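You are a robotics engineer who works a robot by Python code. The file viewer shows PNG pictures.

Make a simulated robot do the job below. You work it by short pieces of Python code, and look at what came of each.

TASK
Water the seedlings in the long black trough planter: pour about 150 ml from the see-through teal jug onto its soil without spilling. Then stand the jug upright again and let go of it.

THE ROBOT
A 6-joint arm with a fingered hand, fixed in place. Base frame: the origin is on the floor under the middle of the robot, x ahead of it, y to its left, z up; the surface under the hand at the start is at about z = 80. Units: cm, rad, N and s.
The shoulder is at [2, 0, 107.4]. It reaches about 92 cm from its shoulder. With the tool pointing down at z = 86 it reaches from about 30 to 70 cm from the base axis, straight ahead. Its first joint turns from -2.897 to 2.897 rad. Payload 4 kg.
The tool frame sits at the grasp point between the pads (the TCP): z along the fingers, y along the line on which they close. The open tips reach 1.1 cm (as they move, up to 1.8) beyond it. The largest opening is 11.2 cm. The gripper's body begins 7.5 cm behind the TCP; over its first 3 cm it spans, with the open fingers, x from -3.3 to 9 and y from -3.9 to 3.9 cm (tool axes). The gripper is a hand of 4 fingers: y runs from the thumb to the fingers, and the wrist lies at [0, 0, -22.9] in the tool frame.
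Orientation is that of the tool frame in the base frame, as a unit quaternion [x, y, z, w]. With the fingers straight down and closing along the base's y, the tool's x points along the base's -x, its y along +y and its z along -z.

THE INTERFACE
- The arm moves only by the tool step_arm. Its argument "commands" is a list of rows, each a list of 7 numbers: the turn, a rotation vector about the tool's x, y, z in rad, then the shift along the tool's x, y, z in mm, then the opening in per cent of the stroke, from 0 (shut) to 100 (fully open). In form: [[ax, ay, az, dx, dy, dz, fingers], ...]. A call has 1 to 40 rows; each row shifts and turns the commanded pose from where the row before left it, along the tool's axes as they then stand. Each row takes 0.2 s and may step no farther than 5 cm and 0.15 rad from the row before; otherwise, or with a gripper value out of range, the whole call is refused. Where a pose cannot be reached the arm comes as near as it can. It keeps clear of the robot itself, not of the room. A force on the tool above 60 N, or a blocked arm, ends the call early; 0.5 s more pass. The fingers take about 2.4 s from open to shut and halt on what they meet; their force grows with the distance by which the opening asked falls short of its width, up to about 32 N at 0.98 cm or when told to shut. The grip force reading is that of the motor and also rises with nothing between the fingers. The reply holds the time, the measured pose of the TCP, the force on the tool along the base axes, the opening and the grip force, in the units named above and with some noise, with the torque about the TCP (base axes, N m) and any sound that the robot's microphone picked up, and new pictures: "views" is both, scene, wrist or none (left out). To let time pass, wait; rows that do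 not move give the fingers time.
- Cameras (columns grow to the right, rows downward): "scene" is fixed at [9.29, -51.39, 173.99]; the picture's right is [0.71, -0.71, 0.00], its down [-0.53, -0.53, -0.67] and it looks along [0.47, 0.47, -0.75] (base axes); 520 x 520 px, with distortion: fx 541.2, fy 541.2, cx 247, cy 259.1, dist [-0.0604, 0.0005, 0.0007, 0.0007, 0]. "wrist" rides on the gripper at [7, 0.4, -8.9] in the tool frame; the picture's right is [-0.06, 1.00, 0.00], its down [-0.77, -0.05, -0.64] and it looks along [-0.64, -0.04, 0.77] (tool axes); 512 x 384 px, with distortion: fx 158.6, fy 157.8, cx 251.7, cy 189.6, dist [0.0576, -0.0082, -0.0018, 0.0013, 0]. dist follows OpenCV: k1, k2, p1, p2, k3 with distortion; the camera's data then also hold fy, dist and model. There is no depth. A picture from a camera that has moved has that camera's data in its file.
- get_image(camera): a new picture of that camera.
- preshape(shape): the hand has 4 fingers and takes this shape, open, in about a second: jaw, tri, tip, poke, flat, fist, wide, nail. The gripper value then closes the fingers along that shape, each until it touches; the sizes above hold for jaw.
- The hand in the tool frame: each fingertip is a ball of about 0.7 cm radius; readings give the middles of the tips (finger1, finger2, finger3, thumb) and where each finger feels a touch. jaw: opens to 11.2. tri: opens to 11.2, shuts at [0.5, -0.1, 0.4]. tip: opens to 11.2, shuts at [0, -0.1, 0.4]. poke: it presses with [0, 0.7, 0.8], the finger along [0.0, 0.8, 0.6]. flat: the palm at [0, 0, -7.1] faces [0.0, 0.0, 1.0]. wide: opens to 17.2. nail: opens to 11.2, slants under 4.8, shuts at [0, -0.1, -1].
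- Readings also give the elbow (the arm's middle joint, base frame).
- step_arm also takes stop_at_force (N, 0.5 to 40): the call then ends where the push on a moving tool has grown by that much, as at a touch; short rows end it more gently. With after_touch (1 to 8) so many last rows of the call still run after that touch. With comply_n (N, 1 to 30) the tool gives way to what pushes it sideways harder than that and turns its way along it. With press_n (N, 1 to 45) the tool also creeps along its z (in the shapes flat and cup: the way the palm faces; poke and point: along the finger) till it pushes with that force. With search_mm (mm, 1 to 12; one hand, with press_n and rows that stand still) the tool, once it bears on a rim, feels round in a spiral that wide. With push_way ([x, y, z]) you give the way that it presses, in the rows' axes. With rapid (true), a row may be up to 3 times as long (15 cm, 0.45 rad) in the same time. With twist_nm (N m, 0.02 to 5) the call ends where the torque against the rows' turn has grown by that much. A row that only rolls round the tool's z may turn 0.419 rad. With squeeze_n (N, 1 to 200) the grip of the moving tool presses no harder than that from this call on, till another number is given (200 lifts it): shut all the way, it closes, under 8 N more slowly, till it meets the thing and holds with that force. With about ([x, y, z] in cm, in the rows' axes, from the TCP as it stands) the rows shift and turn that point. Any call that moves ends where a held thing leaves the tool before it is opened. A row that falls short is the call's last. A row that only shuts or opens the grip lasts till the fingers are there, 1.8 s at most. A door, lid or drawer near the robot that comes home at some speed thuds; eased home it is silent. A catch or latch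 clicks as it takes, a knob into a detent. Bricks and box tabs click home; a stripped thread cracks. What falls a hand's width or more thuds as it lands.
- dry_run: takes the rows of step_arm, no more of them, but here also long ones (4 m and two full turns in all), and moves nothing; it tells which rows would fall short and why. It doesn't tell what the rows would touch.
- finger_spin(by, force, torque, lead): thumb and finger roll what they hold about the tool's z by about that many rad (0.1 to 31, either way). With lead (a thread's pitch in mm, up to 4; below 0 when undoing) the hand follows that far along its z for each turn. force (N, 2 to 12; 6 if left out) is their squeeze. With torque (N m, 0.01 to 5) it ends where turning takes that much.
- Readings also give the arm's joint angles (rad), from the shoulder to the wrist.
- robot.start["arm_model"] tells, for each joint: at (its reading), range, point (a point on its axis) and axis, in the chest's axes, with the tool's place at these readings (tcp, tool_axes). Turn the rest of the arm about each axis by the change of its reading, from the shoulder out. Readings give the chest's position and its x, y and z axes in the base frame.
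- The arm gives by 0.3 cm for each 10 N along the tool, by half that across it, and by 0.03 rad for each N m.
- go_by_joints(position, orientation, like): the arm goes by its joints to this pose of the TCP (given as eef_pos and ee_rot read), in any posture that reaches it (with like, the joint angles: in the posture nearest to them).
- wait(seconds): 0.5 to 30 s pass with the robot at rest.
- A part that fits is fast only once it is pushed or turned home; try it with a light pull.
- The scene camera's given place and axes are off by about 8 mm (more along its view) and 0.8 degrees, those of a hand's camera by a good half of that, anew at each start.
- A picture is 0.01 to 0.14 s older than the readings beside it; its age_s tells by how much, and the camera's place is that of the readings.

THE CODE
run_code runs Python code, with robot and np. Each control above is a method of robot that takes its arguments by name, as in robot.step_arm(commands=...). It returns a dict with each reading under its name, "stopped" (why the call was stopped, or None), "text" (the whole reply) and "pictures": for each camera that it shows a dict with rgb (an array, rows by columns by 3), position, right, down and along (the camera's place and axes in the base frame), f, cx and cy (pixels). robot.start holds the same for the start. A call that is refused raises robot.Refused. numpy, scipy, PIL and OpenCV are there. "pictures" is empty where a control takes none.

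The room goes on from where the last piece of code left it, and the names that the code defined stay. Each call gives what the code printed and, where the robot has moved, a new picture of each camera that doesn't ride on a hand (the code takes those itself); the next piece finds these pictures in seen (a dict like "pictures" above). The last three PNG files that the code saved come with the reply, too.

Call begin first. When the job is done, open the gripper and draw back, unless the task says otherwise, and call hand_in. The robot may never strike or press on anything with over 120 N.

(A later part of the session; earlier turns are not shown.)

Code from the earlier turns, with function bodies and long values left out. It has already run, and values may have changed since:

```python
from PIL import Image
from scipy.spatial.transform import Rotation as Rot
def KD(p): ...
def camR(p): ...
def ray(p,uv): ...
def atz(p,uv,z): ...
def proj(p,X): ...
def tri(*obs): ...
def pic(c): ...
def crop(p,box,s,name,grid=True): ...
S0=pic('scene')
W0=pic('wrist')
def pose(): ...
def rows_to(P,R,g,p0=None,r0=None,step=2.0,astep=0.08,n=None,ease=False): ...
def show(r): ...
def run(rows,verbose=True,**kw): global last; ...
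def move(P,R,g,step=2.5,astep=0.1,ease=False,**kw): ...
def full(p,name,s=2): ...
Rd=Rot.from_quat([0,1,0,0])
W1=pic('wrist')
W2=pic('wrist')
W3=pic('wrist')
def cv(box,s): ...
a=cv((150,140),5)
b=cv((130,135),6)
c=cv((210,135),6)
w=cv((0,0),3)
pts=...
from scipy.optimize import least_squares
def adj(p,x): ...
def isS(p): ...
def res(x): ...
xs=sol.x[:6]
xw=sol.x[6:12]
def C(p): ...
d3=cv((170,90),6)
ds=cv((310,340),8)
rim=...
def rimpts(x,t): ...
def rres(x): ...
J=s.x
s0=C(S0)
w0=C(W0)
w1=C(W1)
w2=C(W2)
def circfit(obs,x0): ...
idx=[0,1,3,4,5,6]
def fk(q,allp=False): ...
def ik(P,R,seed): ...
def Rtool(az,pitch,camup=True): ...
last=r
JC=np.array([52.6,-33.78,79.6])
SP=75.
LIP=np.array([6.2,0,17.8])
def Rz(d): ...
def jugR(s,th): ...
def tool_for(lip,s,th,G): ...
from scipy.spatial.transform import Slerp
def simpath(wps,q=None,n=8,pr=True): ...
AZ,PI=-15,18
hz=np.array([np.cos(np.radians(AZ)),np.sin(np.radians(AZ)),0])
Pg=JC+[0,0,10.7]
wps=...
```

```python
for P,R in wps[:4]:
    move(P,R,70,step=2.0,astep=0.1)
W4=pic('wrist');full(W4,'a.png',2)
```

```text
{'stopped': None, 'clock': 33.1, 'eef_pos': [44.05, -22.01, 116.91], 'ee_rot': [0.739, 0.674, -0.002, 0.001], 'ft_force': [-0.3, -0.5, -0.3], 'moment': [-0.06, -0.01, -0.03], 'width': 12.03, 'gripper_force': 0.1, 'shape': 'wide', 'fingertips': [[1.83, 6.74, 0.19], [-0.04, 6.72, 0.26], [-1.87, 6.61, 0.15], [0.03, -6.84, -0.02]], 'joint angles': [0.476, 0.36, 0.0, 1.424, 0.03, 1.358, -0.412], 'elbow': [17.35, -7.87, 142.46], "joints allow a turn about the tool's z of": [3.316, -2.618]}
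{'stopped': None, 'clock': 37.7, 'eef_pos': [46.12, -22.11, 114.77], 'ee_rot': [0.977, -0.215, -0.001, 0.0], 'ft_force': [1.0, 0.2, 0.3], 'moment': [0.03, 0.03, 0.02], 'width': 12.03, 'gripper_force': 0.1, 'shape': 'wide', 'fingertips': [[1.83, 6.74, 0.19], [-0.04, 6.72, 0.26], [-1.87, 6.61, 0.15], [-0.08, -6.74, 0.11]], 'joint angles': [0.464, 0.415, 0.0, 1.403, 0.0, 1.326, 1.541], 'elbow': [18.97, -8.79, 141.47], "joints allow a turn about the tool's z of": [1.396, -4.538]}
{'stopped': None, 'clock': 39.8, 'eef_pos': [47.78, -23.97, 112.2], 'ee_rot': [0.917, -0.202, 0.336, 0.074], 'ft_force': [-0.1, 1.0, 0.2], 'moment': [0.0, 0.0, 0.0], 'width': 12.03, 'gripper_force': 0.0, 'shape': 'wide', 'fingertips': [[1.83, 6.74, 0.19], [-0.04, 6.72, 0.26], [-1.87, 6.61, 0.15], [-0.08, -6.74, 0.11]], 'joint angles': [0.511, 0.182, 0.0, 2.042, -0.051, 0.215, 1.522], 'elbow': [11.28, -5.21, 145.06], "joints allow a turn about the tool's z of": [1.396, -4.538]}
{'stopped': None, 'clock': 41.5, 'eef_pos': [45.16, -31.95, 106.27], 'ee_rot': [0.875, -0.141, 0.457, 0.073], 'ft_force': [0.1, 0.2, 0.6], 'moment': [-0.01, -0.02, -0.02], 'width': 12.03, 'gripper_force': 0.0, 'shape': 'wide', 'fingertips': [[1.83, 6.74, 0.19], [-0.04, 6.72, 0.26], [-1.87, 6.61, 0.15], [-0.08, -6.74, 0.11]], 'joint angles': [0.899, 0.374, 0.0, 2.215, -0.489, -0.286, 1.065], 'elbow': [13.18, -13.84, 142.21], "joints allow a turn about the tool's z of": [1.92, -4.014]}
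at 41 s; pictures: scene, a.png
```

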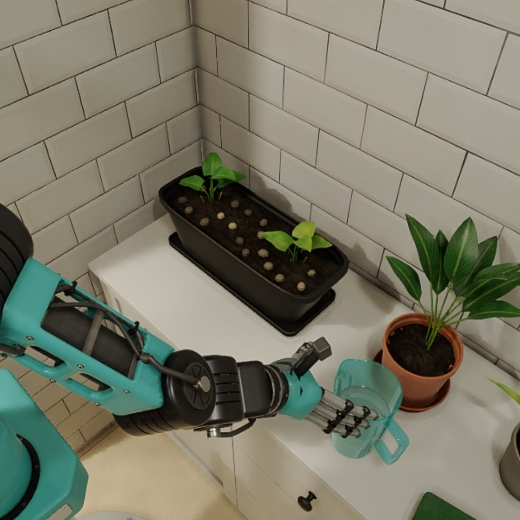

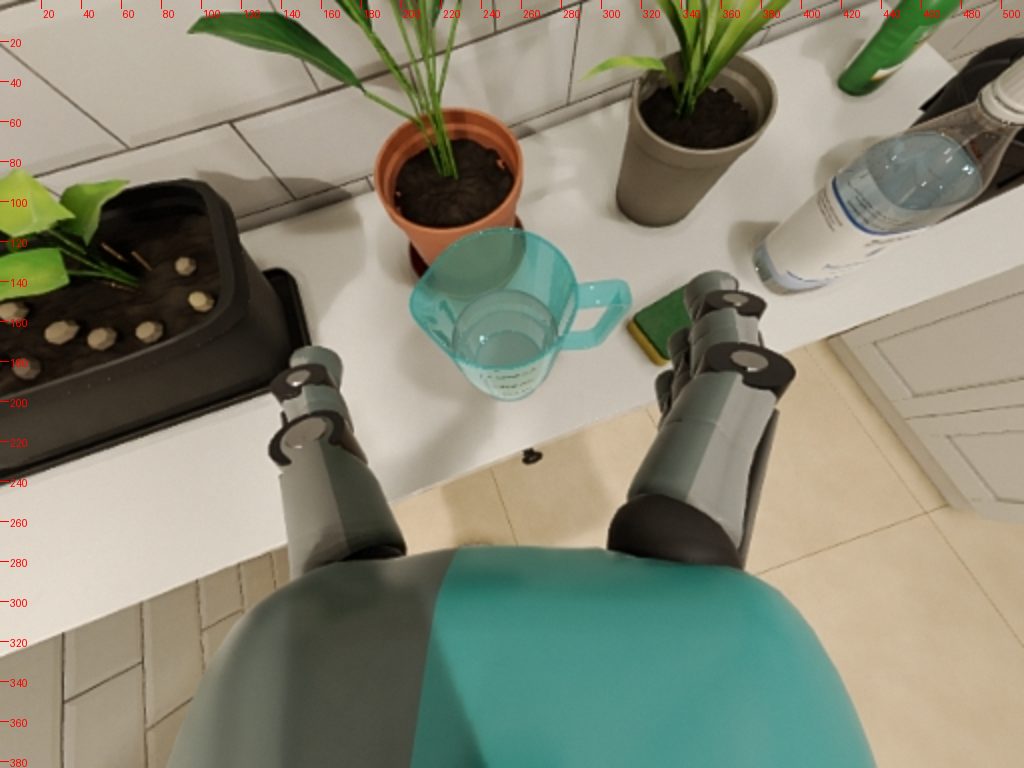

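```python
from PIL import ImageDraw
def overlay(p,curves,box,s,name):
    im=Image.fromarray(p['rgb']).crop(box); im=im.resize((im.width*s,im.height*s),Image.BICUBIC); d=ImageDraw.Draw(im)
    for X in curves:
        U=(proj(C(p),X)-box[:2]+.5)*s
        for u in U: d.ellipse([u[0]-1,u[1]-1,u[0]+1,u[1]+1],fill='red')
    im.save(name)
T2=np.linspace(0,2*np.pi,48,endpoint=False)
def circ(c,r,z): return np.c_[c[0]+r*np.cos(T2),c[1]+r*np.sin(T2),z+0*T2]
cur=[rimpts(J,T2),circ(JC,4.85,89.66),circ(JC,4,79.7)]
overlay(W4,cur,(190,100,330,210),8,'a.png')
move(Pg-hz*8+[0,0,7],Rtool(-15,25),70,step=1.5);W5=pic('wrist')
move(Pg-hz*7.5+[0,0,1.5],Rtool(-15,20),70,step=1.5);W6=pic('wrist')
crop(W5,(160,60,380,240),5,'b.png');crop(W6,(140,20,400,220),5,'c.png')
```

```text
{'stopped': None, 'clock': 43.2, 'eef_pos': [44.99, -31.57, 97.31], 'ee_rot': [0.838, -0.109, 0.53, 0.072], 'ft_force': [-0.9, -0.3, -0.2], 'moment': [0.0, -0.01, 0.04], 'width': 12.03, 'gripper_force': 0.1, 'shape': 'wide', 'fingertips': [[1.83, 6.74, 0.19], [-0.04, 6.72, 0.26], [-1.87, 6.61, 0.15], [-0.08, -6.74, 0.11]], 'joint angles': [1.028, 0.733, 0.0, 2.339, -0.925, -0.672, 0.487], 'elbow': [16.8, -24.59, 133.82], "joints allow a turn about the tool's z of": [2.443, -3.491]}
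{'stopped': None, 'clock': 44.5, 'eef_pos': [45.51, -31.78, 91.6], 'ee_rot': [0.811, -0.109, 0.57, 0.073], 'ft_force': [-0.1, 0.4, 0.2], 'moment': [-0.01, -0.02, -0.01], 'width': 12.03, 'gripper_force': 0.1, 'shape': 'wide', 'fingertips': [[1.83, 6.74, 0.19], [-0.04, 6.72, 0.26], [-1.87, 6.61, 0.15], [-0.08, -6.74, 0.11]], 'joint angles': [1.073, 1.026, 0.0, 2.314, -1.276, -0.777, 0.068], 'elbow': [18.8, -30.99, 124.0], "joints allow a turn about the tool's z of": [2.967, -2.967]}
at 44 s; pictures: scene, a.png, b.png, c.png
```

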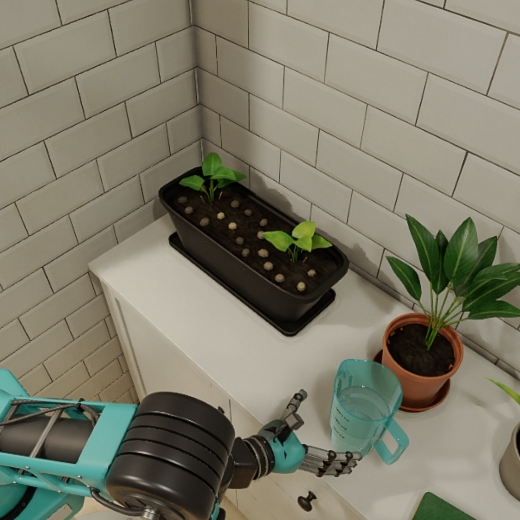

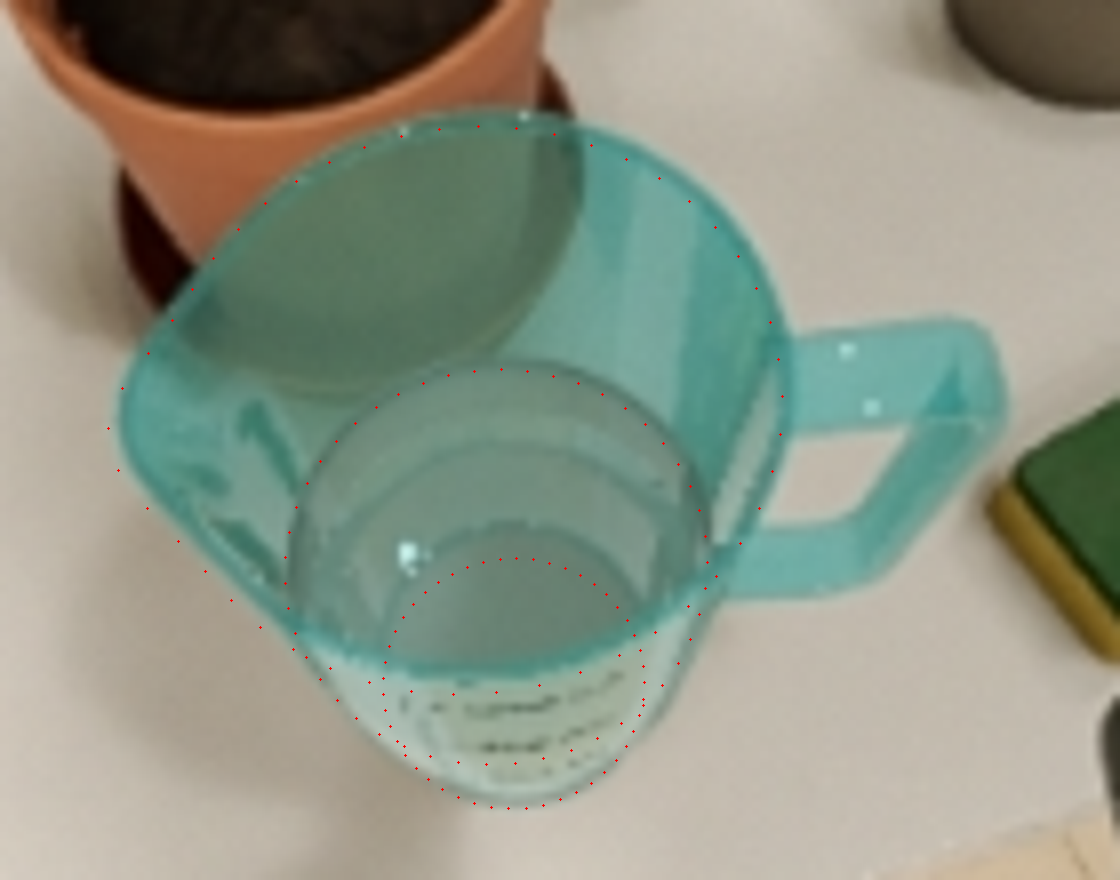

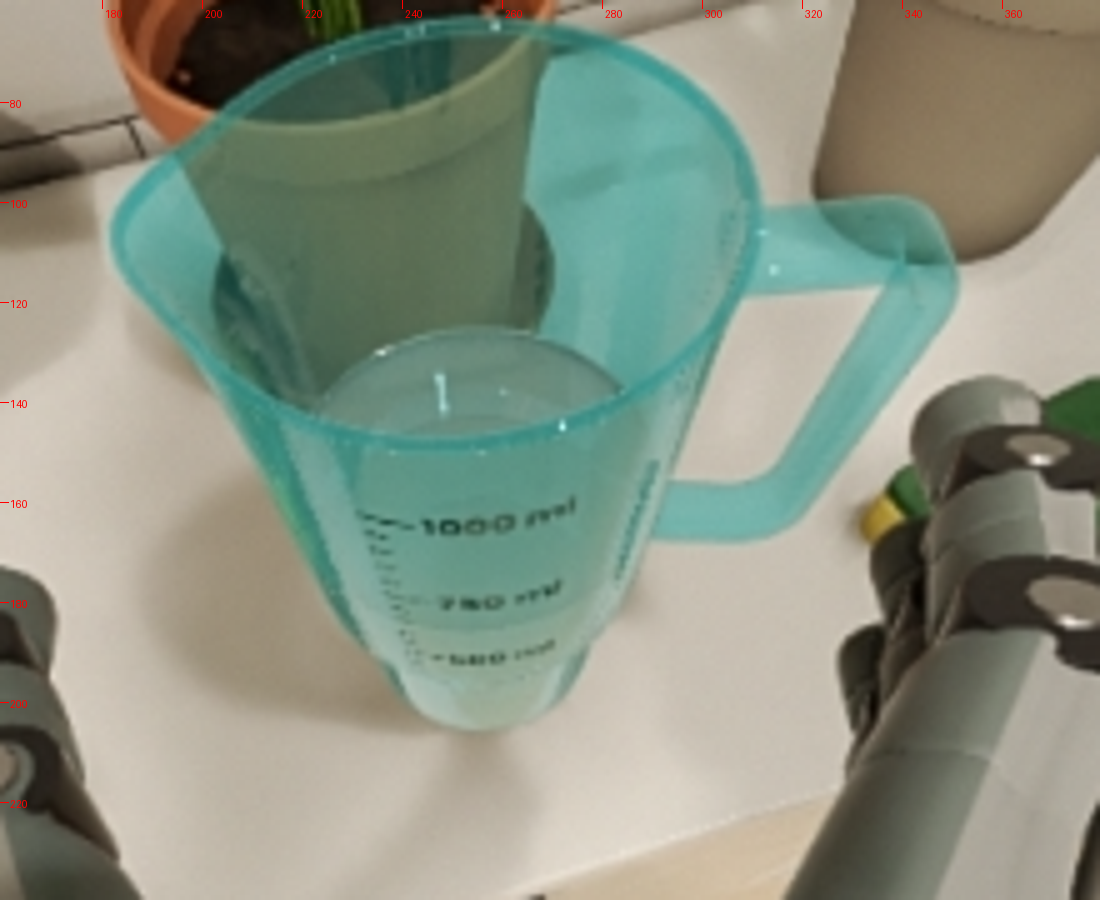

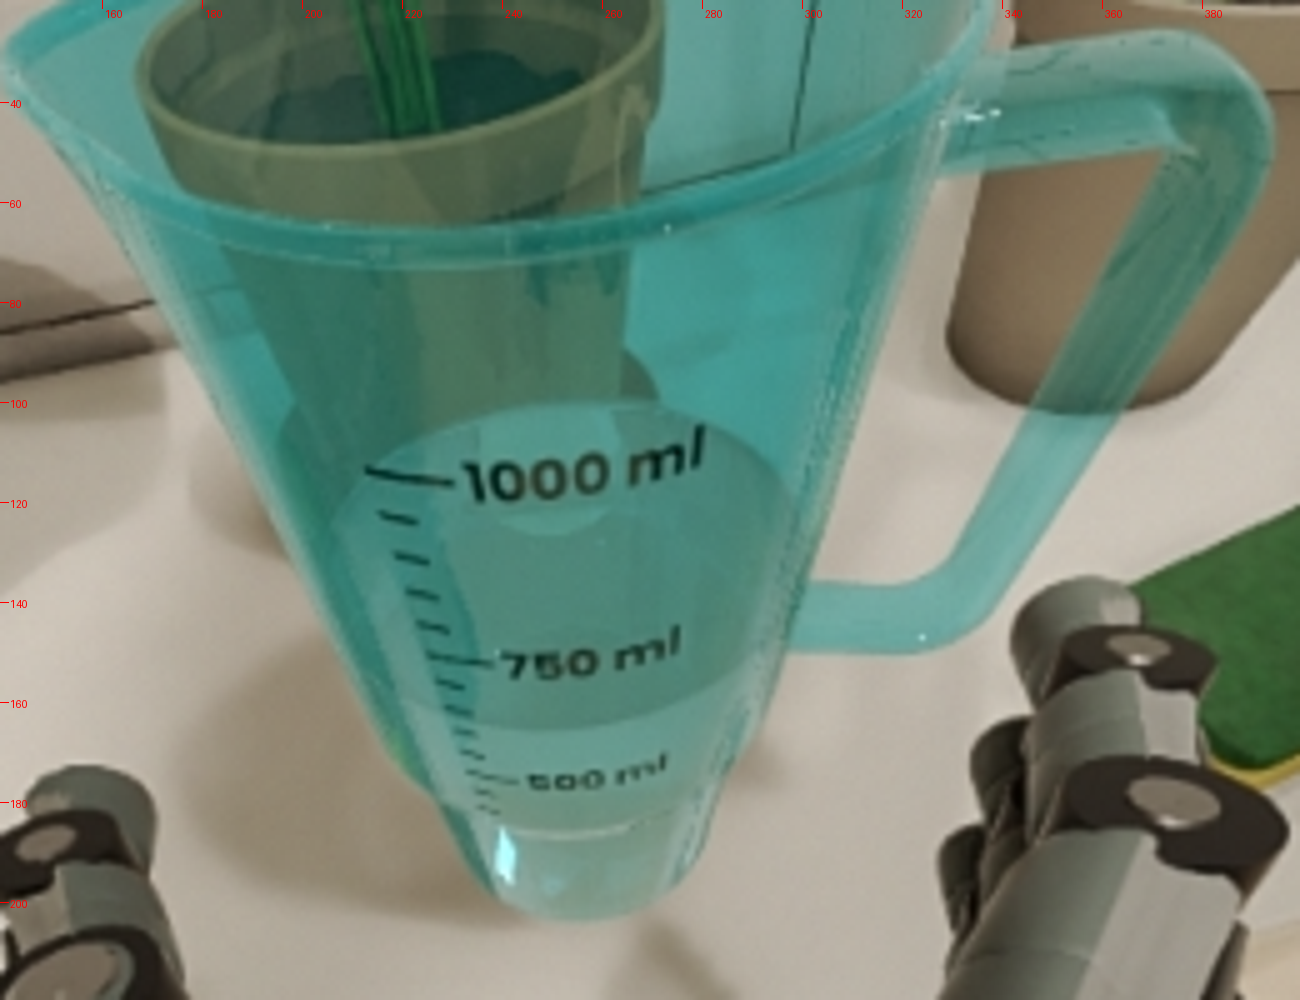

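```python
e6=cv((140,20),5);e5=cv((160,60),5);e4=cv((190,100),8);f2=cv((0,0),2)
pts['p13'].append((W4,f2(185,266)));pts['p12'].append((W4,f2(201,301)));pts['p11'].append((W4,f2(149,331)));pts['p10'].append((W4,f2(102,339)));pts['p9'].append((W4,f2(61,332)))
pts['m1000']=[(W6,e6(453,483)),(W5,e5(413,526))]
pts['m750']=[(W6,e6(494,663)),(W5,e5(432,603))]
pts['t1000']=[(W6,e6(590,472)),(W5,e5(503,523))]
pts['t750']=[(W6,e6(585,663)),(W5,e5(493,602))]
pts['t500']=[(W6,e6(595,779)),(W5,e5(497,659))]
pts['bigleaf']=[(S0,(387,257)),(W2,w(781,731)),(W4,f2(188,32))]
names=[k for k in pts if k!='leafC']
x0=np.concatenate([xs,xw]+[tri(*[(C(p),u) for p,u in pts[k]])[0] for k in names])
sol=least_squares(res,x0,loss='soft_l1'); xs=sol.x[:6];xw=sol.x[6:12]
print(xs,xw,np.std(sol.fun))
for i,k in enumerate(names): print(k,sol.x[12+3*i:15+3*i])
s0,w0,w1,w2,w3,w4,w5,w6=[C(p) for p in (S0,W0,W1,W2,W3,W4,W5,W6)]
rim=[(w3,rim[0][1]),(w2,rim[1][1]),(s0,rim[2][1]),(w1,rim[3][1]),
 (w4,[e4(*q) for q in [(122,410),(150,340),(220,250),(300,180),(403,130),(523,115),(620,140),(720,215),(780,320),(788,400),(765,490),(710,575),(620,640),(500,672),(400,665),(310,630),(230,560),(160,485)]]),
 (w5,[e5(*q) for q in [(117,235),(150,180),(230,115),(330,60),(420,30),(520,25),(620,52),(700,110),(750,190),(750,260),(715,330),(650,390),(563,425),(450,441),(350,432),(270,405),(200,350),(150,295)]]),
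 (w6,[e6(*q) for q in [(15,60),(70,135),(160,195),(290,232),(420,242),(560,228),(680,200),(800,160),(900,100),(960,35)]])]
s=least_squares(rres,J,diff_step=1e-3,loss='soft_l1'); J=s.x;print(J,np.degrees(J[4]),np.sqrt(np.mean(s.fun**2)))
# handle plane intersections
def onplane(p,uv,az,off=0):
    n=np.array([np.sin(az),-np.cos(az),0]);o,d=ray(p,uv);c=np.array([J[0],J[1],0])+n*off
    X=o+d*((c-o)@n)/(d@n);return np.array([(X-c)@np.array([np.cos(az),np.sin(az),0]),X[2]])
print('handle az', np.degrees(np.arctan2(*(atz(w4,e4(960,372),96)[:2]-J[:2])[::-1])),np.degrees(np.arctan2(*(atz(s0,ds(745,810),96)[:2]-J[:2])[::-1])),np.degrees(np.arctan2(*(atz(w3,d3(325,445),96)[:2]-J[:2])[::-1])))
az=np.radians(75)
for n,uv,off in [('top bar underside near',(1050,162),-0.9),('inner top corner near',(1175,150),-0.9),('bar inner far',(1080,300),0.9),('bar inner far',(960,540),0.9),('low bar top far',(860,580),0.9),('low bar bottom near',(860,653),-0.9),('outer near',(1272,140),-0.9),('outer near',(1000,600),-0.9),('wall L',(200,380),0),('wall L',(300,600),0),('wall L',(385,750),0),('wall R',(890,320),0),('wall R',(810,570),0),('wall R',(760,730),0)]:
    print(n,onplane(w6,e6(*uv),az,off))
overlay(W6,[rimpts(J,T2),circ(J,4.85,89.66),circ(J,4,79.7)],(140,20,400,220),5,'a.png')
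```

```text
[-0.253 -1.267  0.615  0.006 -0.005  0.004] [ 0.195  0.142 -0.077 -0.01  -0.003  0.003] 0.5567013178911464
p1 [65.048 26.478 91.922]
p2 [63.814 22.781 91.875]
p3 [63.619 17.374 91.968]
p4 [67.486 16.255 91.964]
p5 [67.065 12.064 92.031]
p6 [72.385 16.788 92.001]
p7 [64.983  7.685 92.138]
p8 [63.449  4.357 92.12 ]
p9 [66.002  1.651 92.03 ]
p10 [64.142 -1.51  91.986]
p11 [63.374 -5.333 92.035]
p12 [64.804 -9.785 91.955]
p13 [68.779 -9.04  92.078]
p14 [72.569  7.909 92.112]
leafA [67.783  3.779 95.057]
leafB [66.173 28.669 94.965]
corner [43.042 37.069 78.943]
knob [41.69  -7.181 65.147]
knob2 [ 41.807 -33.207  65.374]
m1000 [ 47.983 -31.661  95.154]
m750 [ 47.982 -31.71   92.084]
t1000 [ 47.458 -33.209  95.237]
t750 [ 47.649 -33.046  91.93 ]
t500 [ 47.66  -33.096  88.733]
bigleaf [ 73.038 -21.608 103.19 ]
[ 52.561 -33.866  97.575   5.181   1.271   0.922   0.322  -0.106] 72.79781811556468 1.0430703264968628
handle az -105.61291988590698 -105.138478453528 -107.02130645409595
top bar underside near [-6.676 95.895]
inner top corner near [-8.17  95.843]
bar inner far [-8.905 93.221]
bar inner far [-8.745 88.568]
low bar top far [-6.87  87.681]
low bar bottom near [-6.639 87.236]
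outer near [-9.301 95.808]
outer near [-9.116 88.503]
wall L [ 5.608 93.76 ]
wall L [ 5.674 89.091]
wall L [ 5.275 83.611]
wall R [-5.558 93.752]
wall R [-5.346 88.914]
wall R [-5.12  83.476]
at 44 s; pictures: a.png
```

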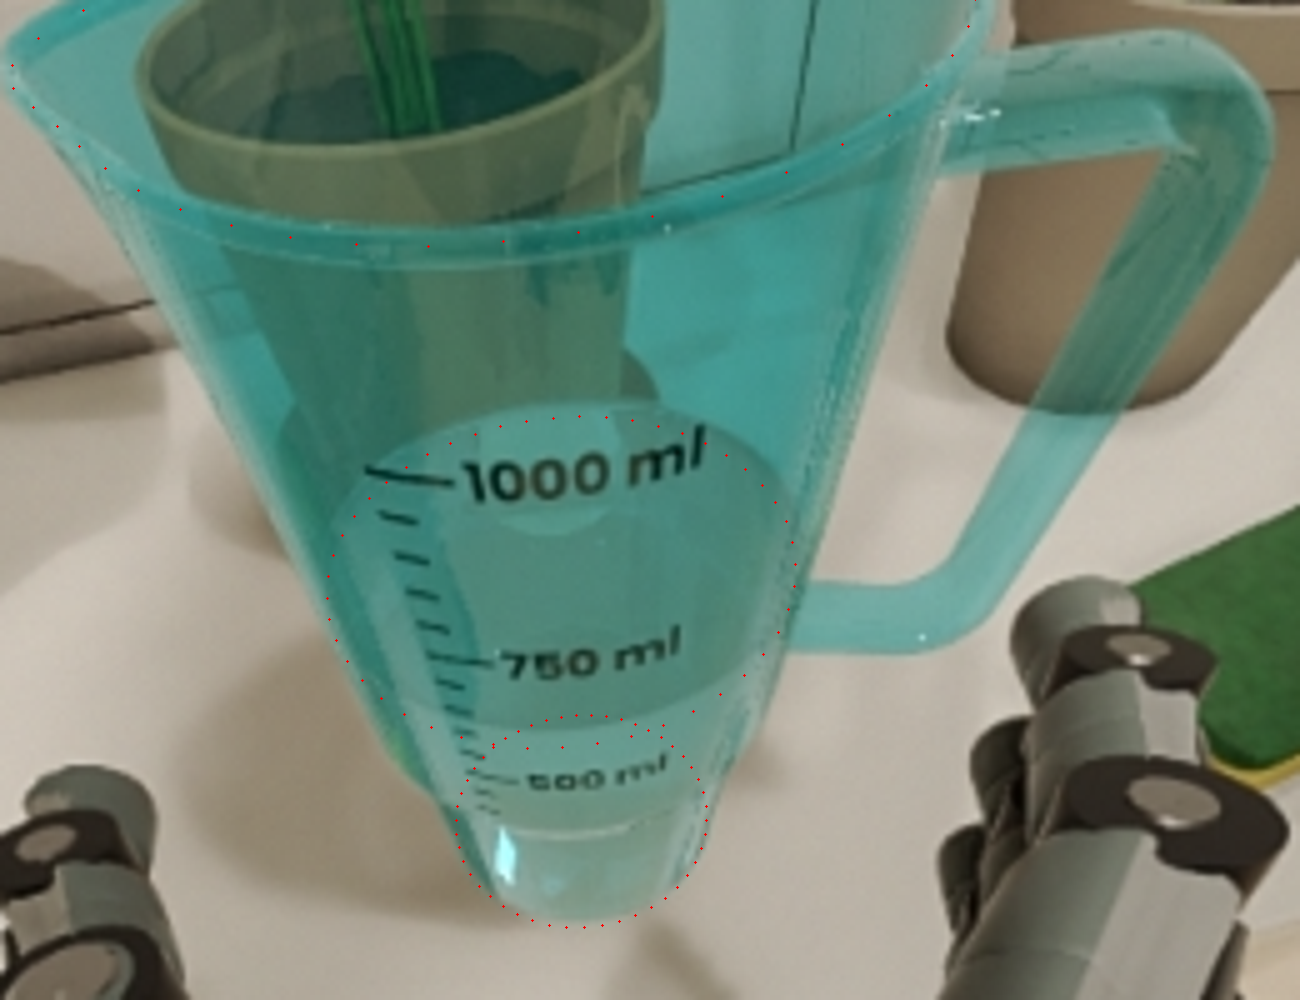

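```python
JC=np.array([52.57,-33.85,79.7]);SP=74.4
AZ,PI=-15.5,16.5
Rg=Rtool(AZ,PI);hz=np.array([np.cos(np.radians(AZ)),np.sin(np.radians(AZ)),0])
Pg=np.array([JC[0],JC[1],91.2])+hz*0.1
r=robot.wait(seconds=10);last=r;F0=np.array(r['mean force']);print('empty',F0,r['moment'])
move(Pg-hz*2.8,Rtool(AZ,17.5),70,step=0.5,stop_at_force=3)
W7=pic('wrist');full(W7,'a.png',2);S7=pic('scene');crop(S7,(280,340,430,490),7,'b.png')
```

```text
empty [0.12 0.02 0.03] [0.03, 0.0, -0.06]
{'stopped': None, 'clock': 57.0, 'eef_pos': [50.01, -33.09, 91.12], 'ee_rot': [0.802, -0.108, 0.582, 0.081], 'ft_force': [0.8, -0.1, 0.5], 'moment': [-0.02, -0.02, 0.0], 'width': 12.03, 'gripper_force': 0.0, 'shape': 'wide', 'fingertips': [[1.83, 6.74, 0.19], [-0.04, 6.72, 0.26], [-1.87, 6.61, 0.15], [-0.08, -6.74, 0.11]], 'joint angles': [0.979, 1.04, 0.0, 2.155, -1.162, -0.829, 0.269], 'elbow': [21.44, -29.24, 123.96], "joints allow a turn about the tool's z of": [2.618, -3.142]}
at 57 s; pictures: scene, a.png, b.png
```

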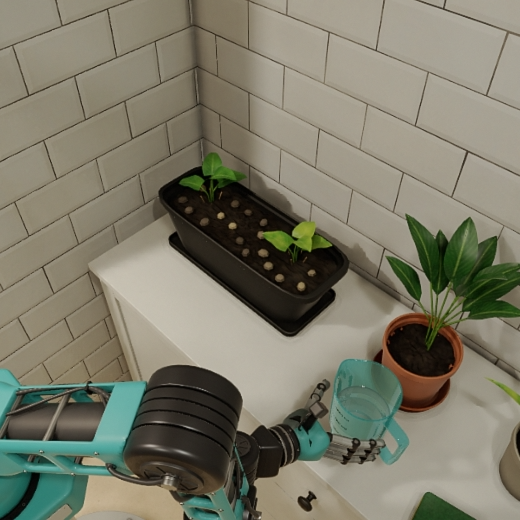

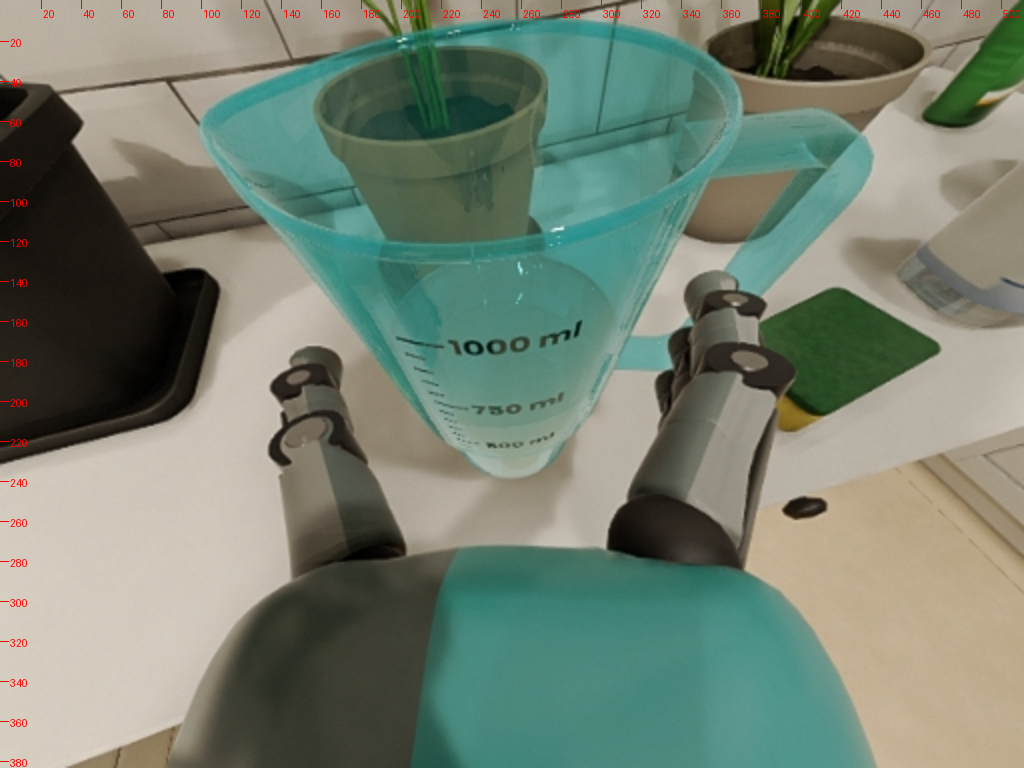

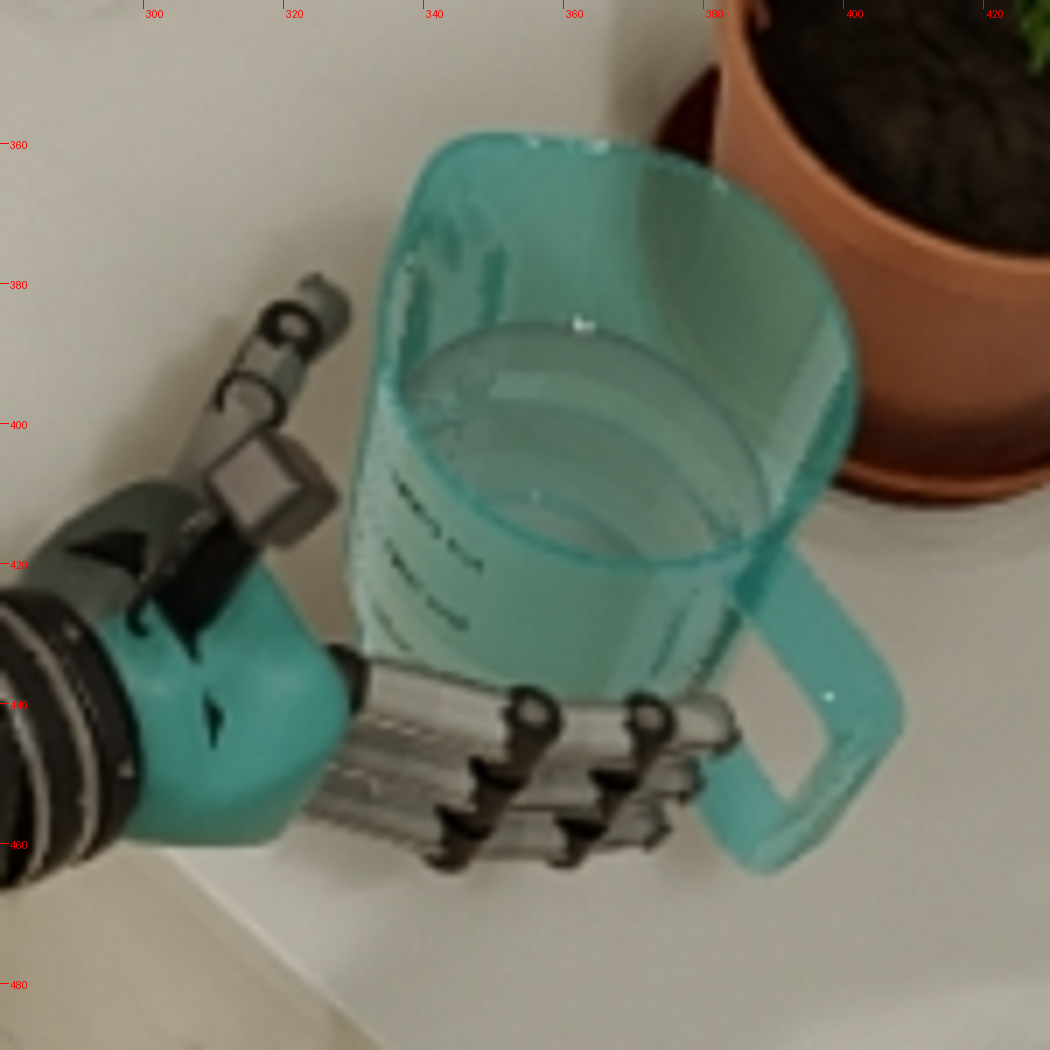

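```python
w7=C(W7)
print('rim',circfit([(w7,[f2(*q) for q in [(330,233),(400,246),(470,250),(560,242),(640,215),(700,172),(738,110),(715,65),(650,33),(560,22),(460,28),(380,47)]])],[52.57,-33.85,97.6,5.2]))
X=np.array([atz(w7,f2(*q),97.55) for q in [(330,233),(400,246),(470,250),(560,242),(640,215),(700,172),(738,110),(715,65),(650,33),(560,22),(460,28)]])
s=least_squares(lambda x:np.hypot(X[:,0]-x[0],X[:,1]-x[1])-x[2],[52,-34,5]);print(s.x,s.fun)
move(Pg,Rg,70,step=0.35,stop_at_force=3)
W8=pic('wrist');full(W8,'a.png',2);S8=pic('scene');crop(S8,(280,340,430,490),7,'b.png')
```

```text
rim (array([ 52.727, -34.008,  97.553,   5.225]), np.float64(1.1374135221857409))
[ 52.854 -34.007   5.337] [-0.032 -0.051  0.001  0.099  0.078 -0.053 -0.052 -0.048  0.049  0.019 -0.009]
{'stopped': None, 'clock': 59.0, 'eef_pos': [52.62, -34.0, 91.3], 'ee_rot': [0.792, -0.106, 0.595, 0.081], 'ft_force': [0.2, 0.5, -0.8], 'moment': [0.01, 0.04, -0.01], 'width': 12.03, 'gripper_force': 0.1, 'shape': 'wide', 'fingertips': [[1.83, 6.74, 0.19], [-0.04, 6.72, 0.26], [-1.87, 6.61, 0.15], [-0.08, -6.74, 0.11]], 'touch': [None, None, None, [0.22, -3.76, -3.89]], 'joint angles': [0.935, 1.054, 0.0, 2.058, -1.105, -0.841, 0.377], 'elbow': [23.37, -28.67, 123.32], "joints allow a turn about the tool's z of": [2.618, -3.316]}
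at 59 s; pictures: scene, a.png, b.png
```

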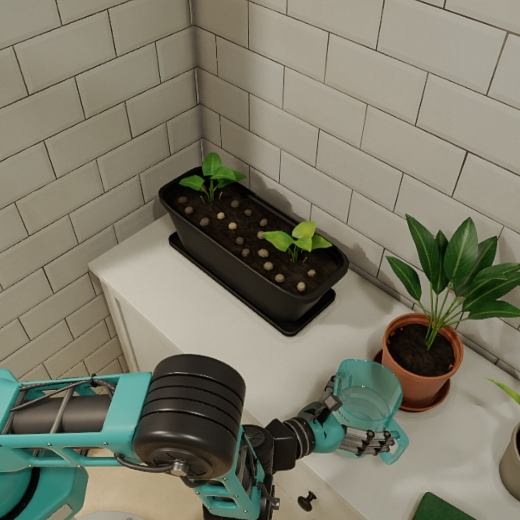

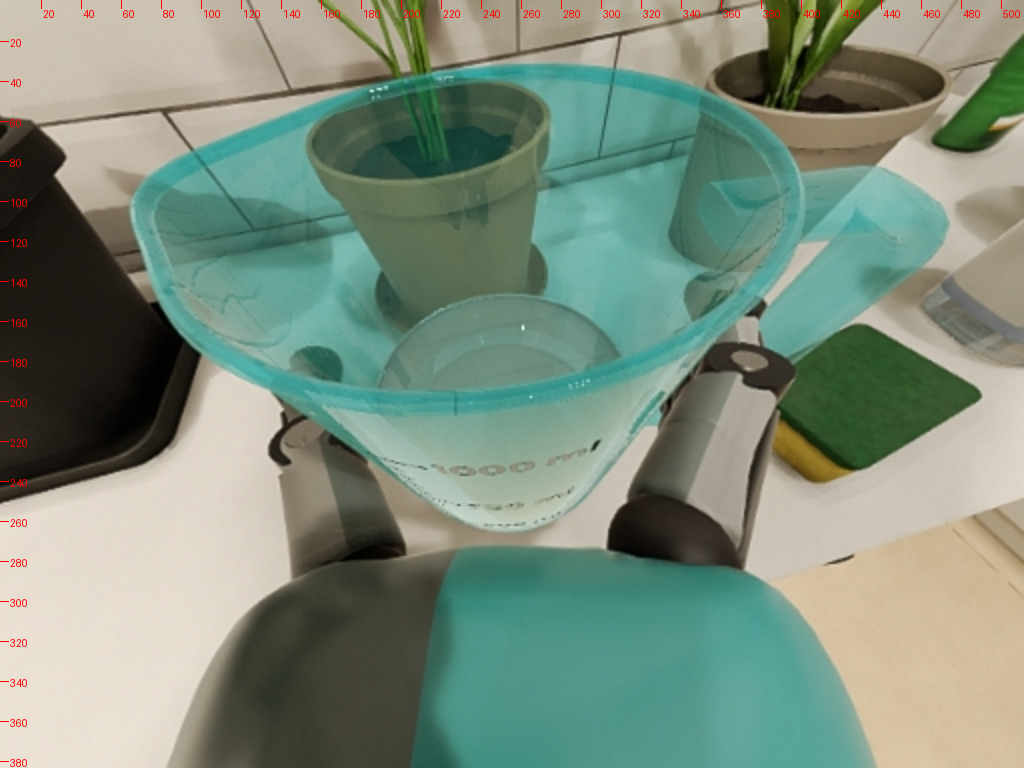

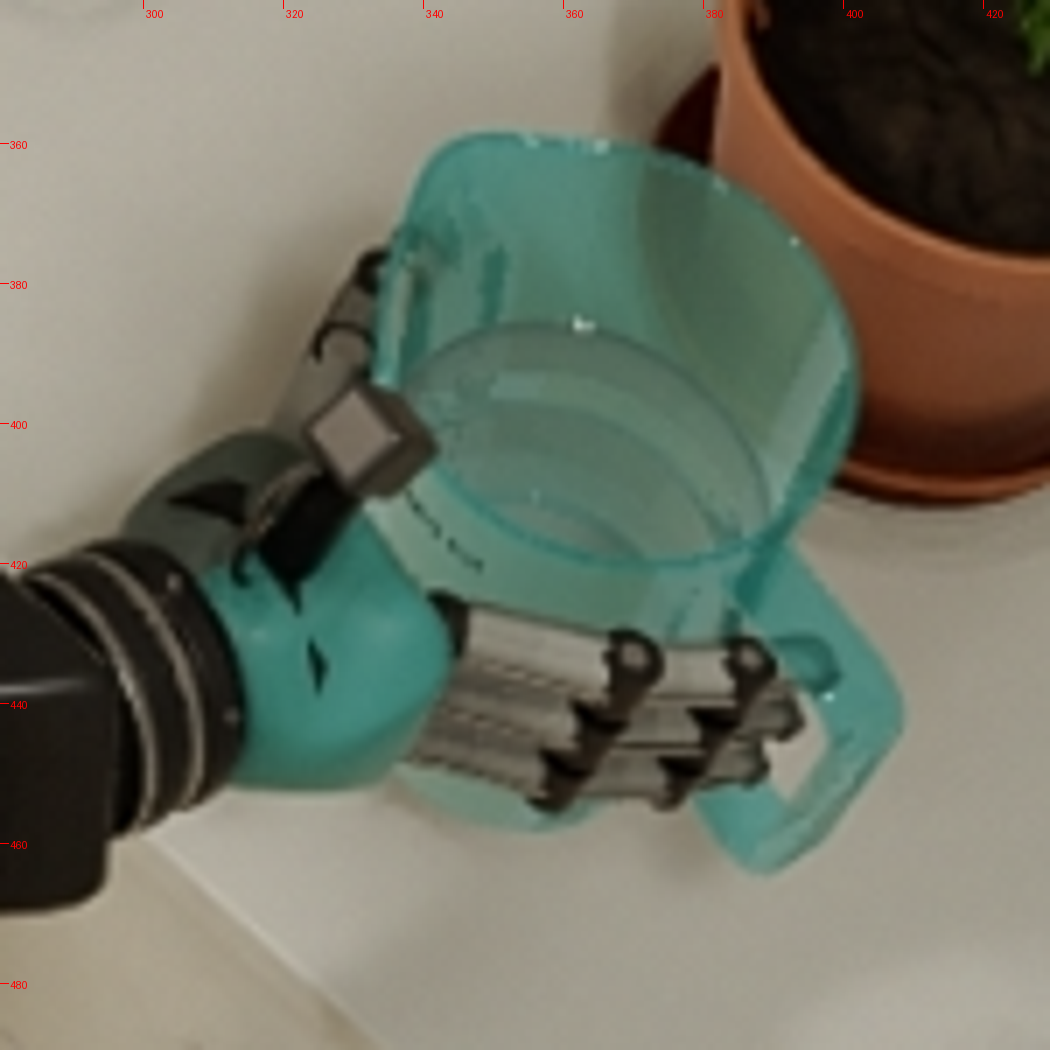

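```python
P,R=pose();yt=Rg.apply([0,1,0])
move(Pg-hz*0.4-yt*0.05,Rg,70,step=0.25)
def brief(r): print({k:r.get(k) for k in ('clock','stopped','eef_pos','ft_force','mean force','moment','width','gripper_force','fingertips','touch')})
for g in (66,63,60,57):
    last=robot.step_arm(commands=[[0,0,0,0,0,0,g]]*3,squeeze_n=8);brief(last)
W9=pic('wrist');full(W9,'a.png',2)
```

```text
{'stopped': None, 'clock': 59.7, 'eef_pos': [52.4, -33.7, 91.18], 'ee_rot': [0.793, -0.111, 0.594, 0.082], 'ft_force': [-0.1, -0.4, -0.4], 'moment': [0.02, 0.01, 0.01], 'width': 12.03, 'gripper_force': 0.0, 'shape': 'wide', 'fingertips': [[1.83, 6.74, 0.19], [-0.04, 6.72, 0.26], [-1.87, 6.61, 0.15], [-0.08, -6.74, 0.11]], 'joint angles': [0.932, 1.049, 0.0, 2.075, -1.103, -0.855, 0.379], 'elbow': [23.27, -28.5, 123.62], "joints allow a turn about the tool's z of": [2.618, -3.316]}
{'clock': 61.0, 'stopped': None, 'eef_pos': [52.39, -33.66, 91.17], 'ft_force': [-0.7, -0.1, 0.4], 'mean force': [-0.14, 0.14, -0.06], 'moment': [0.05, -0.01, -0.02], 'width': 11.17, 'gripper_force': 0.2, 'fingertips': [[1.9, 6.3, 0.4], [-0.01, 6.42, 0.4], [-1.79, 6.37, 0.42], [0.04, -6.54, 0.28]], 'touch': [None, None, None, [0.08, -4.6, -1.98]]}
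{'clock': 62.0, 'stopped': None, 'eef_pos': [52.39, -33.66, 91.17], 'ft_force': [-0.2, 1.1, 0.0], 'mean force': [-0.19, 0.73, 0.18], 'moment': [0.03, -0.09, 0.0], 'width': 11.11, 'gripper_force': 8.2, 'fingertips': [[1.91, 5.97, 0.48], [-0.02, 5.88, 0.55], [-1.9, 5.83, 0.64], [-0.01, -5.95, 0.43]], 'touch': [[1.98, 4.94, -2.47], [0.06, 4.77, -1.85], None, [0.1, -4.5, -1.9]]}
{'clock': 62.8, 'stopped': None, 'eef_pos': [52.38, -33.68, 91.17], 'ft_force': [-0.8, 1.4, 0.2], 'mean force': [-0.47, 0.88, 0.27], 'moment': [0.07, -0.01, 0.0], 'width': 11.12, 'gripper_force': 8.1, 'fingertips': [[1.9, 5.92, 0.49], [-0.02, 5.88, 0.55], [-1.95, 5.79, 0.7], [-0.02, -6.09, 0.54]], 'touch': [[2.05, 4.85, -2.47], [0.12, 4.82, -1.93], [-1.93, 4.77, -1.26], [0.09, -4.67, -1.92]]}
{'clock': 63.6, 'stopped': None, 'eef_pos': [52.4, -33.73, 91.17], 'ft_force': [0.1, -1.6, 0.2], 'mean force': [-0.28, 0.1, -0.13], 'moment': [0.02, -0.03, 0.0], 'width': 10.96, 'gripper_force': 7.2, 'fingertips': [[1.9, 5.92, 0.49], [0.04, 5.8, 0.61], [-1.96, 5.68, 0.71], [-0.01, -5.94, 0.51]], 'touch': [[2.01, 4.78, -2.38], [0.14, 4.82, -1.77], None, [0.07, -4.57, -2.04]]}
at 64 s; pictures: scene, a.png
```

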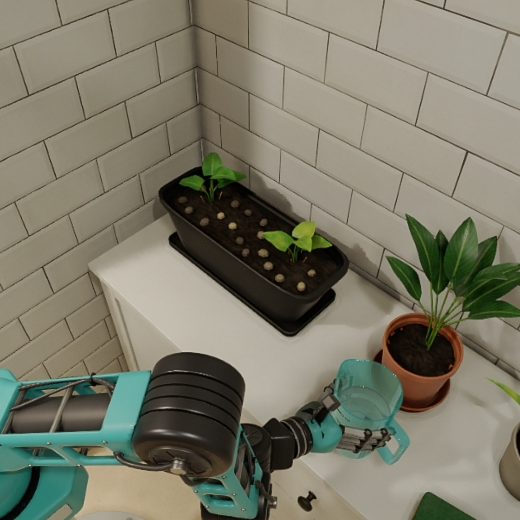

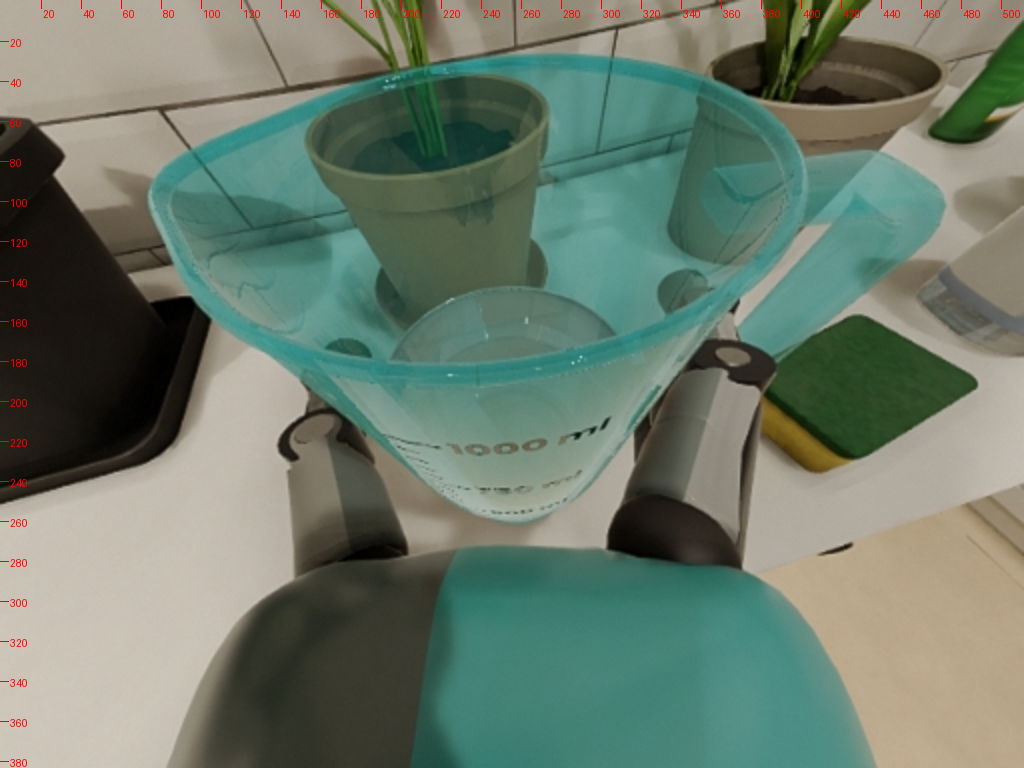

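```python
for sq in (15,23,32):
    last=robot.step_arm(commands=[[0,0,0,0,0,0,40]]*5,squeeze_n=sq);brief(last)
print(last['text'])
W10=pic('wrist');full(W10,'a.png',2);crop(pic('scene'),(280,340,430,490),7,'b.png')
```

```text
{'clock': 64.9, 'stopped': None, 'eef_pos': [52.43, -33.7, 91.15], 'ft_force': [0.7, -0.7, 0.3], 'mean force': [0.5, -0.87, -0.03], 'moment': [0.03, 0.03, -0.01], 'width': 10.63, 'gripper_force': 13.9, 'fingertips': [[1.89, 5.75, 0.52], [-0.04, 5.71, 0.59], [-1.86, 5.59, 0.57], [0.05, -5.6, 0.48]], 'touch': [[1.91, 4.96, -2.46], [0.05, 4.8, -1.89], [-1.84, 5.06, 0.63], [0.08, -4.59, -2.04]]}
{'clock': 66.0, 'stopped': None, 'eef_pos': [52.42, -33.71, 91.13], 'ft_force': [1.2, -1.0, -0.3], 'mean force': [0.48, -0.79, -0.05], 'moment': [0.02, -0.01, -0.03], 'width': 10.2, 'gripper_force': 22.7, 'fingertips': [[1.95, 5.48, 0.49], [0.02, 5.47, 0.59], [-1.86, 5.41, 0.64], [0.07, -5.61, 0.34]], 'touch': [[1.86, 5.08, -0.31], [0.01, 5.1, 0.19], [-1.84, 5.01, 0.68], [-0.01, -5.05, 0.0]]}
{'clock': 67.1, 'stopped': None, 'eef_pos': [52.42, -33.71, 91.14], 'ft_force': [0.9, -0.6, 0.3], 'mean force': [0.42, -0.75, 0.08], 'moment': [-0.03, 0.0, 0.01], 'width': 10.19, 'gripper_force': 32.1, 'fingertips': [[1.95, 5.48, 0.49], [0.02, 5.47, 0.59], [-1.86, 5.41, 0.64], [0.07, -5.61, 0.34]], 'touch': [[1.91, 5.12, -0.37], [0.0, 5.09, 0.17], [-1.93, 5.04, 0.69], [-0.05, -5.13, 0.05]]}
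clock: 67.1
eef_pos: [52.42, -33.71, 91.14]
ee_rot: [0.793, -0.111, 0.593, 0.082]
ft_force: [0.9, -0.6, 0.3]
mean force: [0.42, -0.75, 0.08]
moment: [-0.03, 0.0, 0.01]
width: 10.19
gripper_force: 32.1
shape: wide
fingertips: [[1.95, 5.48, 0.49], [0.02, 5.47, 0.59], [-1.86, 5.41, 0.64], [0.07, -5.61, 0.34]]
touch: [[1.91, 5.12, -0.37], [0.0, 5.09, 0.17], [-1.93, 5.04, 0.69], [-0.05, -5.13, 0.05]]
joint angles: [0.932, 1.049, 0.0, 2.075, -1.101, -0.855, 0.379]
elbow: [23.45, -28.57, 123.51]
joints allow a turn about the tool's z of: [2.618, -3.316]
chest position: [0.09, -0.04, 107.47]
chest axes: [[1.0, 0.0, 0.0], [0.0, 1.0, 0.0], [0.0, 0.0, 1.0]]
at 67 s; pictures: scene, a.png, b.png
```

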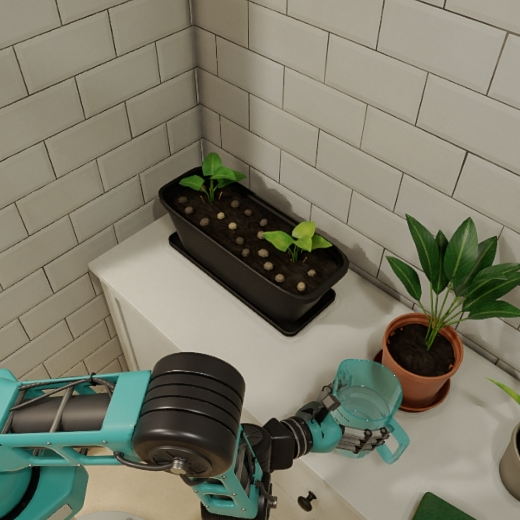

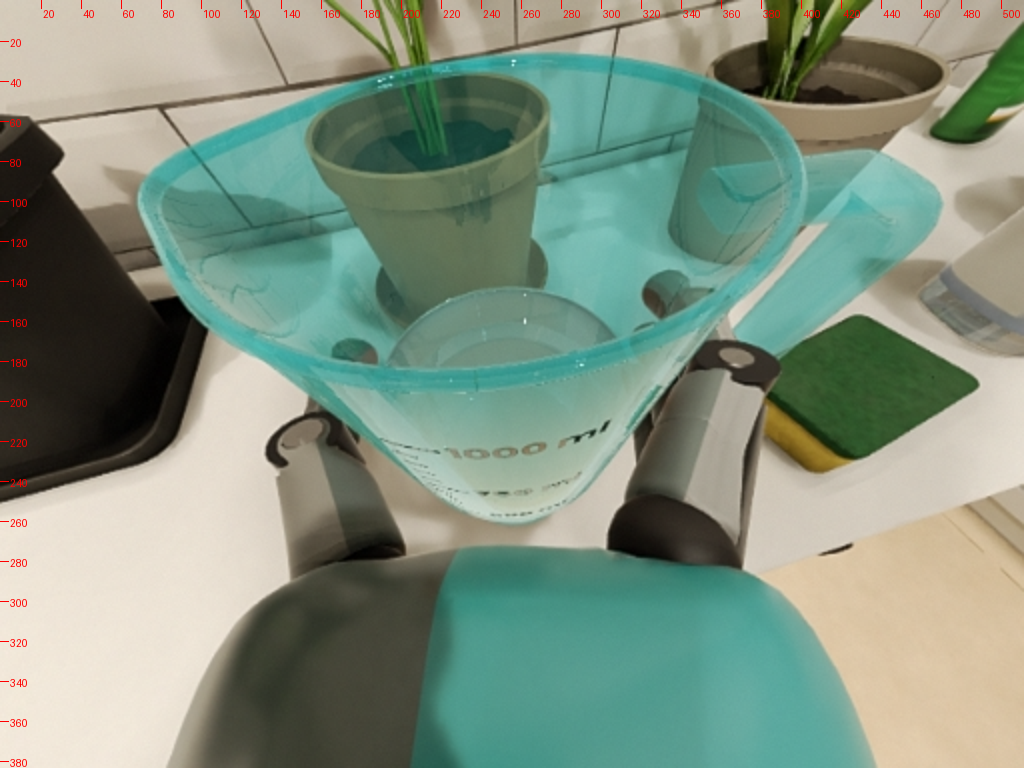

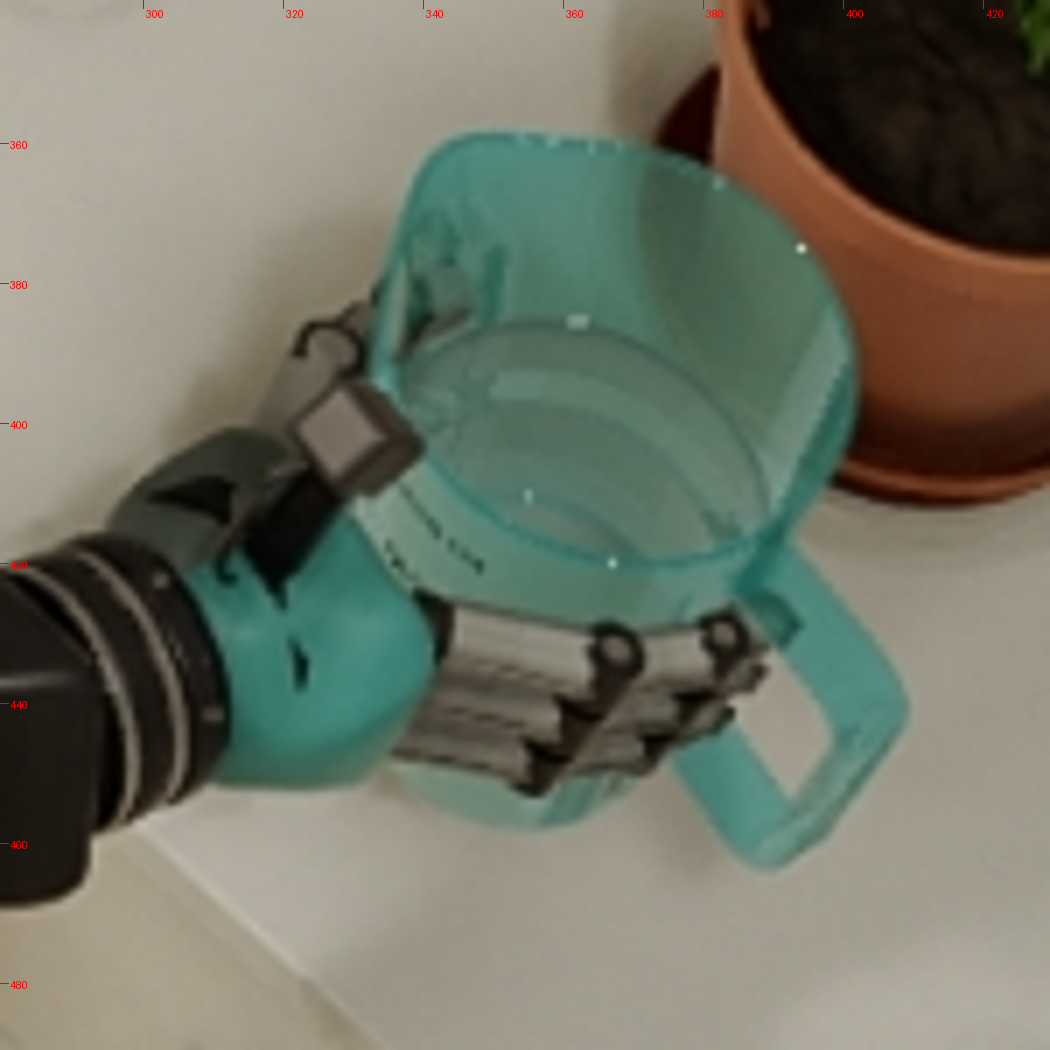

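```python
Pgr,Rgr=pose();GR=40
move(Pgr+[0,0,3],Rgr,GR,step=0.5,ease=True)
last=robot.wait(seconds=15);brief(last);F1=np.array(last['mean force'])
W11=pic('wrist');full(W11,'a.png',2);crop(pic('scene'),(280,330,430,480),7,'b.png')
```

```text
{'stopped': None, 'clock': 69.6, 'eef_pos': [52.3, -33.86, 94.22], 'ee_rot': [0.793, -0.111, 0.593, 0.082], 'ft_force': [-0.1, -1.3, -6.6], 'moment': [0.01, 0.0, 0.01], 'width': 10.19, 'gripper_force': 32.2, 'shape': 'wide', 'fingertips': [[1.95, 5.48, 0.49], [0.02, 5.47, 0.59], [-1.86, 5.41, 0.64], [0.07, -5.61, 0.34]], 'touch': [[1.92, 5.09, -0.43], [0.03, 5.1, 0.14], [-1.96, 5.01, 0.67], [-0.07, -5.09, 0.04]], 'joint angles': [0.929, 0.958, 0.0, 2.103, -1.038, -0.829, 0.463], 'elbow': [22.04, -27.14, 126.81], "joints allow a turn about the tool's z of": [2.443, -3.491]}
{'clock': 84.6, 'stopped': None, 'eef_pos': [52.29, -33.86, 94.2], 'ft_force': [0.0, 0.0, -7.2], 'mean force': [0.01, -0.04, -6.71], 'moment': [0.01, -0.02, -0.01], 'width': 10.16, 'gripper_force': 32.0, 'fingertips': [[1.9, 5.4, 0.53], [0.0, 5.4, 0.59], [-1.89, 5.27, 0.7], [0.07, -5.61, 0.34]], 'touch': [[1.84, 5.12, -0.35], [-0.01, 5.03, 0.16], [-1.94, 4.97, 0.8], [0.07, -5.08, 0.03]]}
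at 85 s; pictures: scene, a.png, b.png
```

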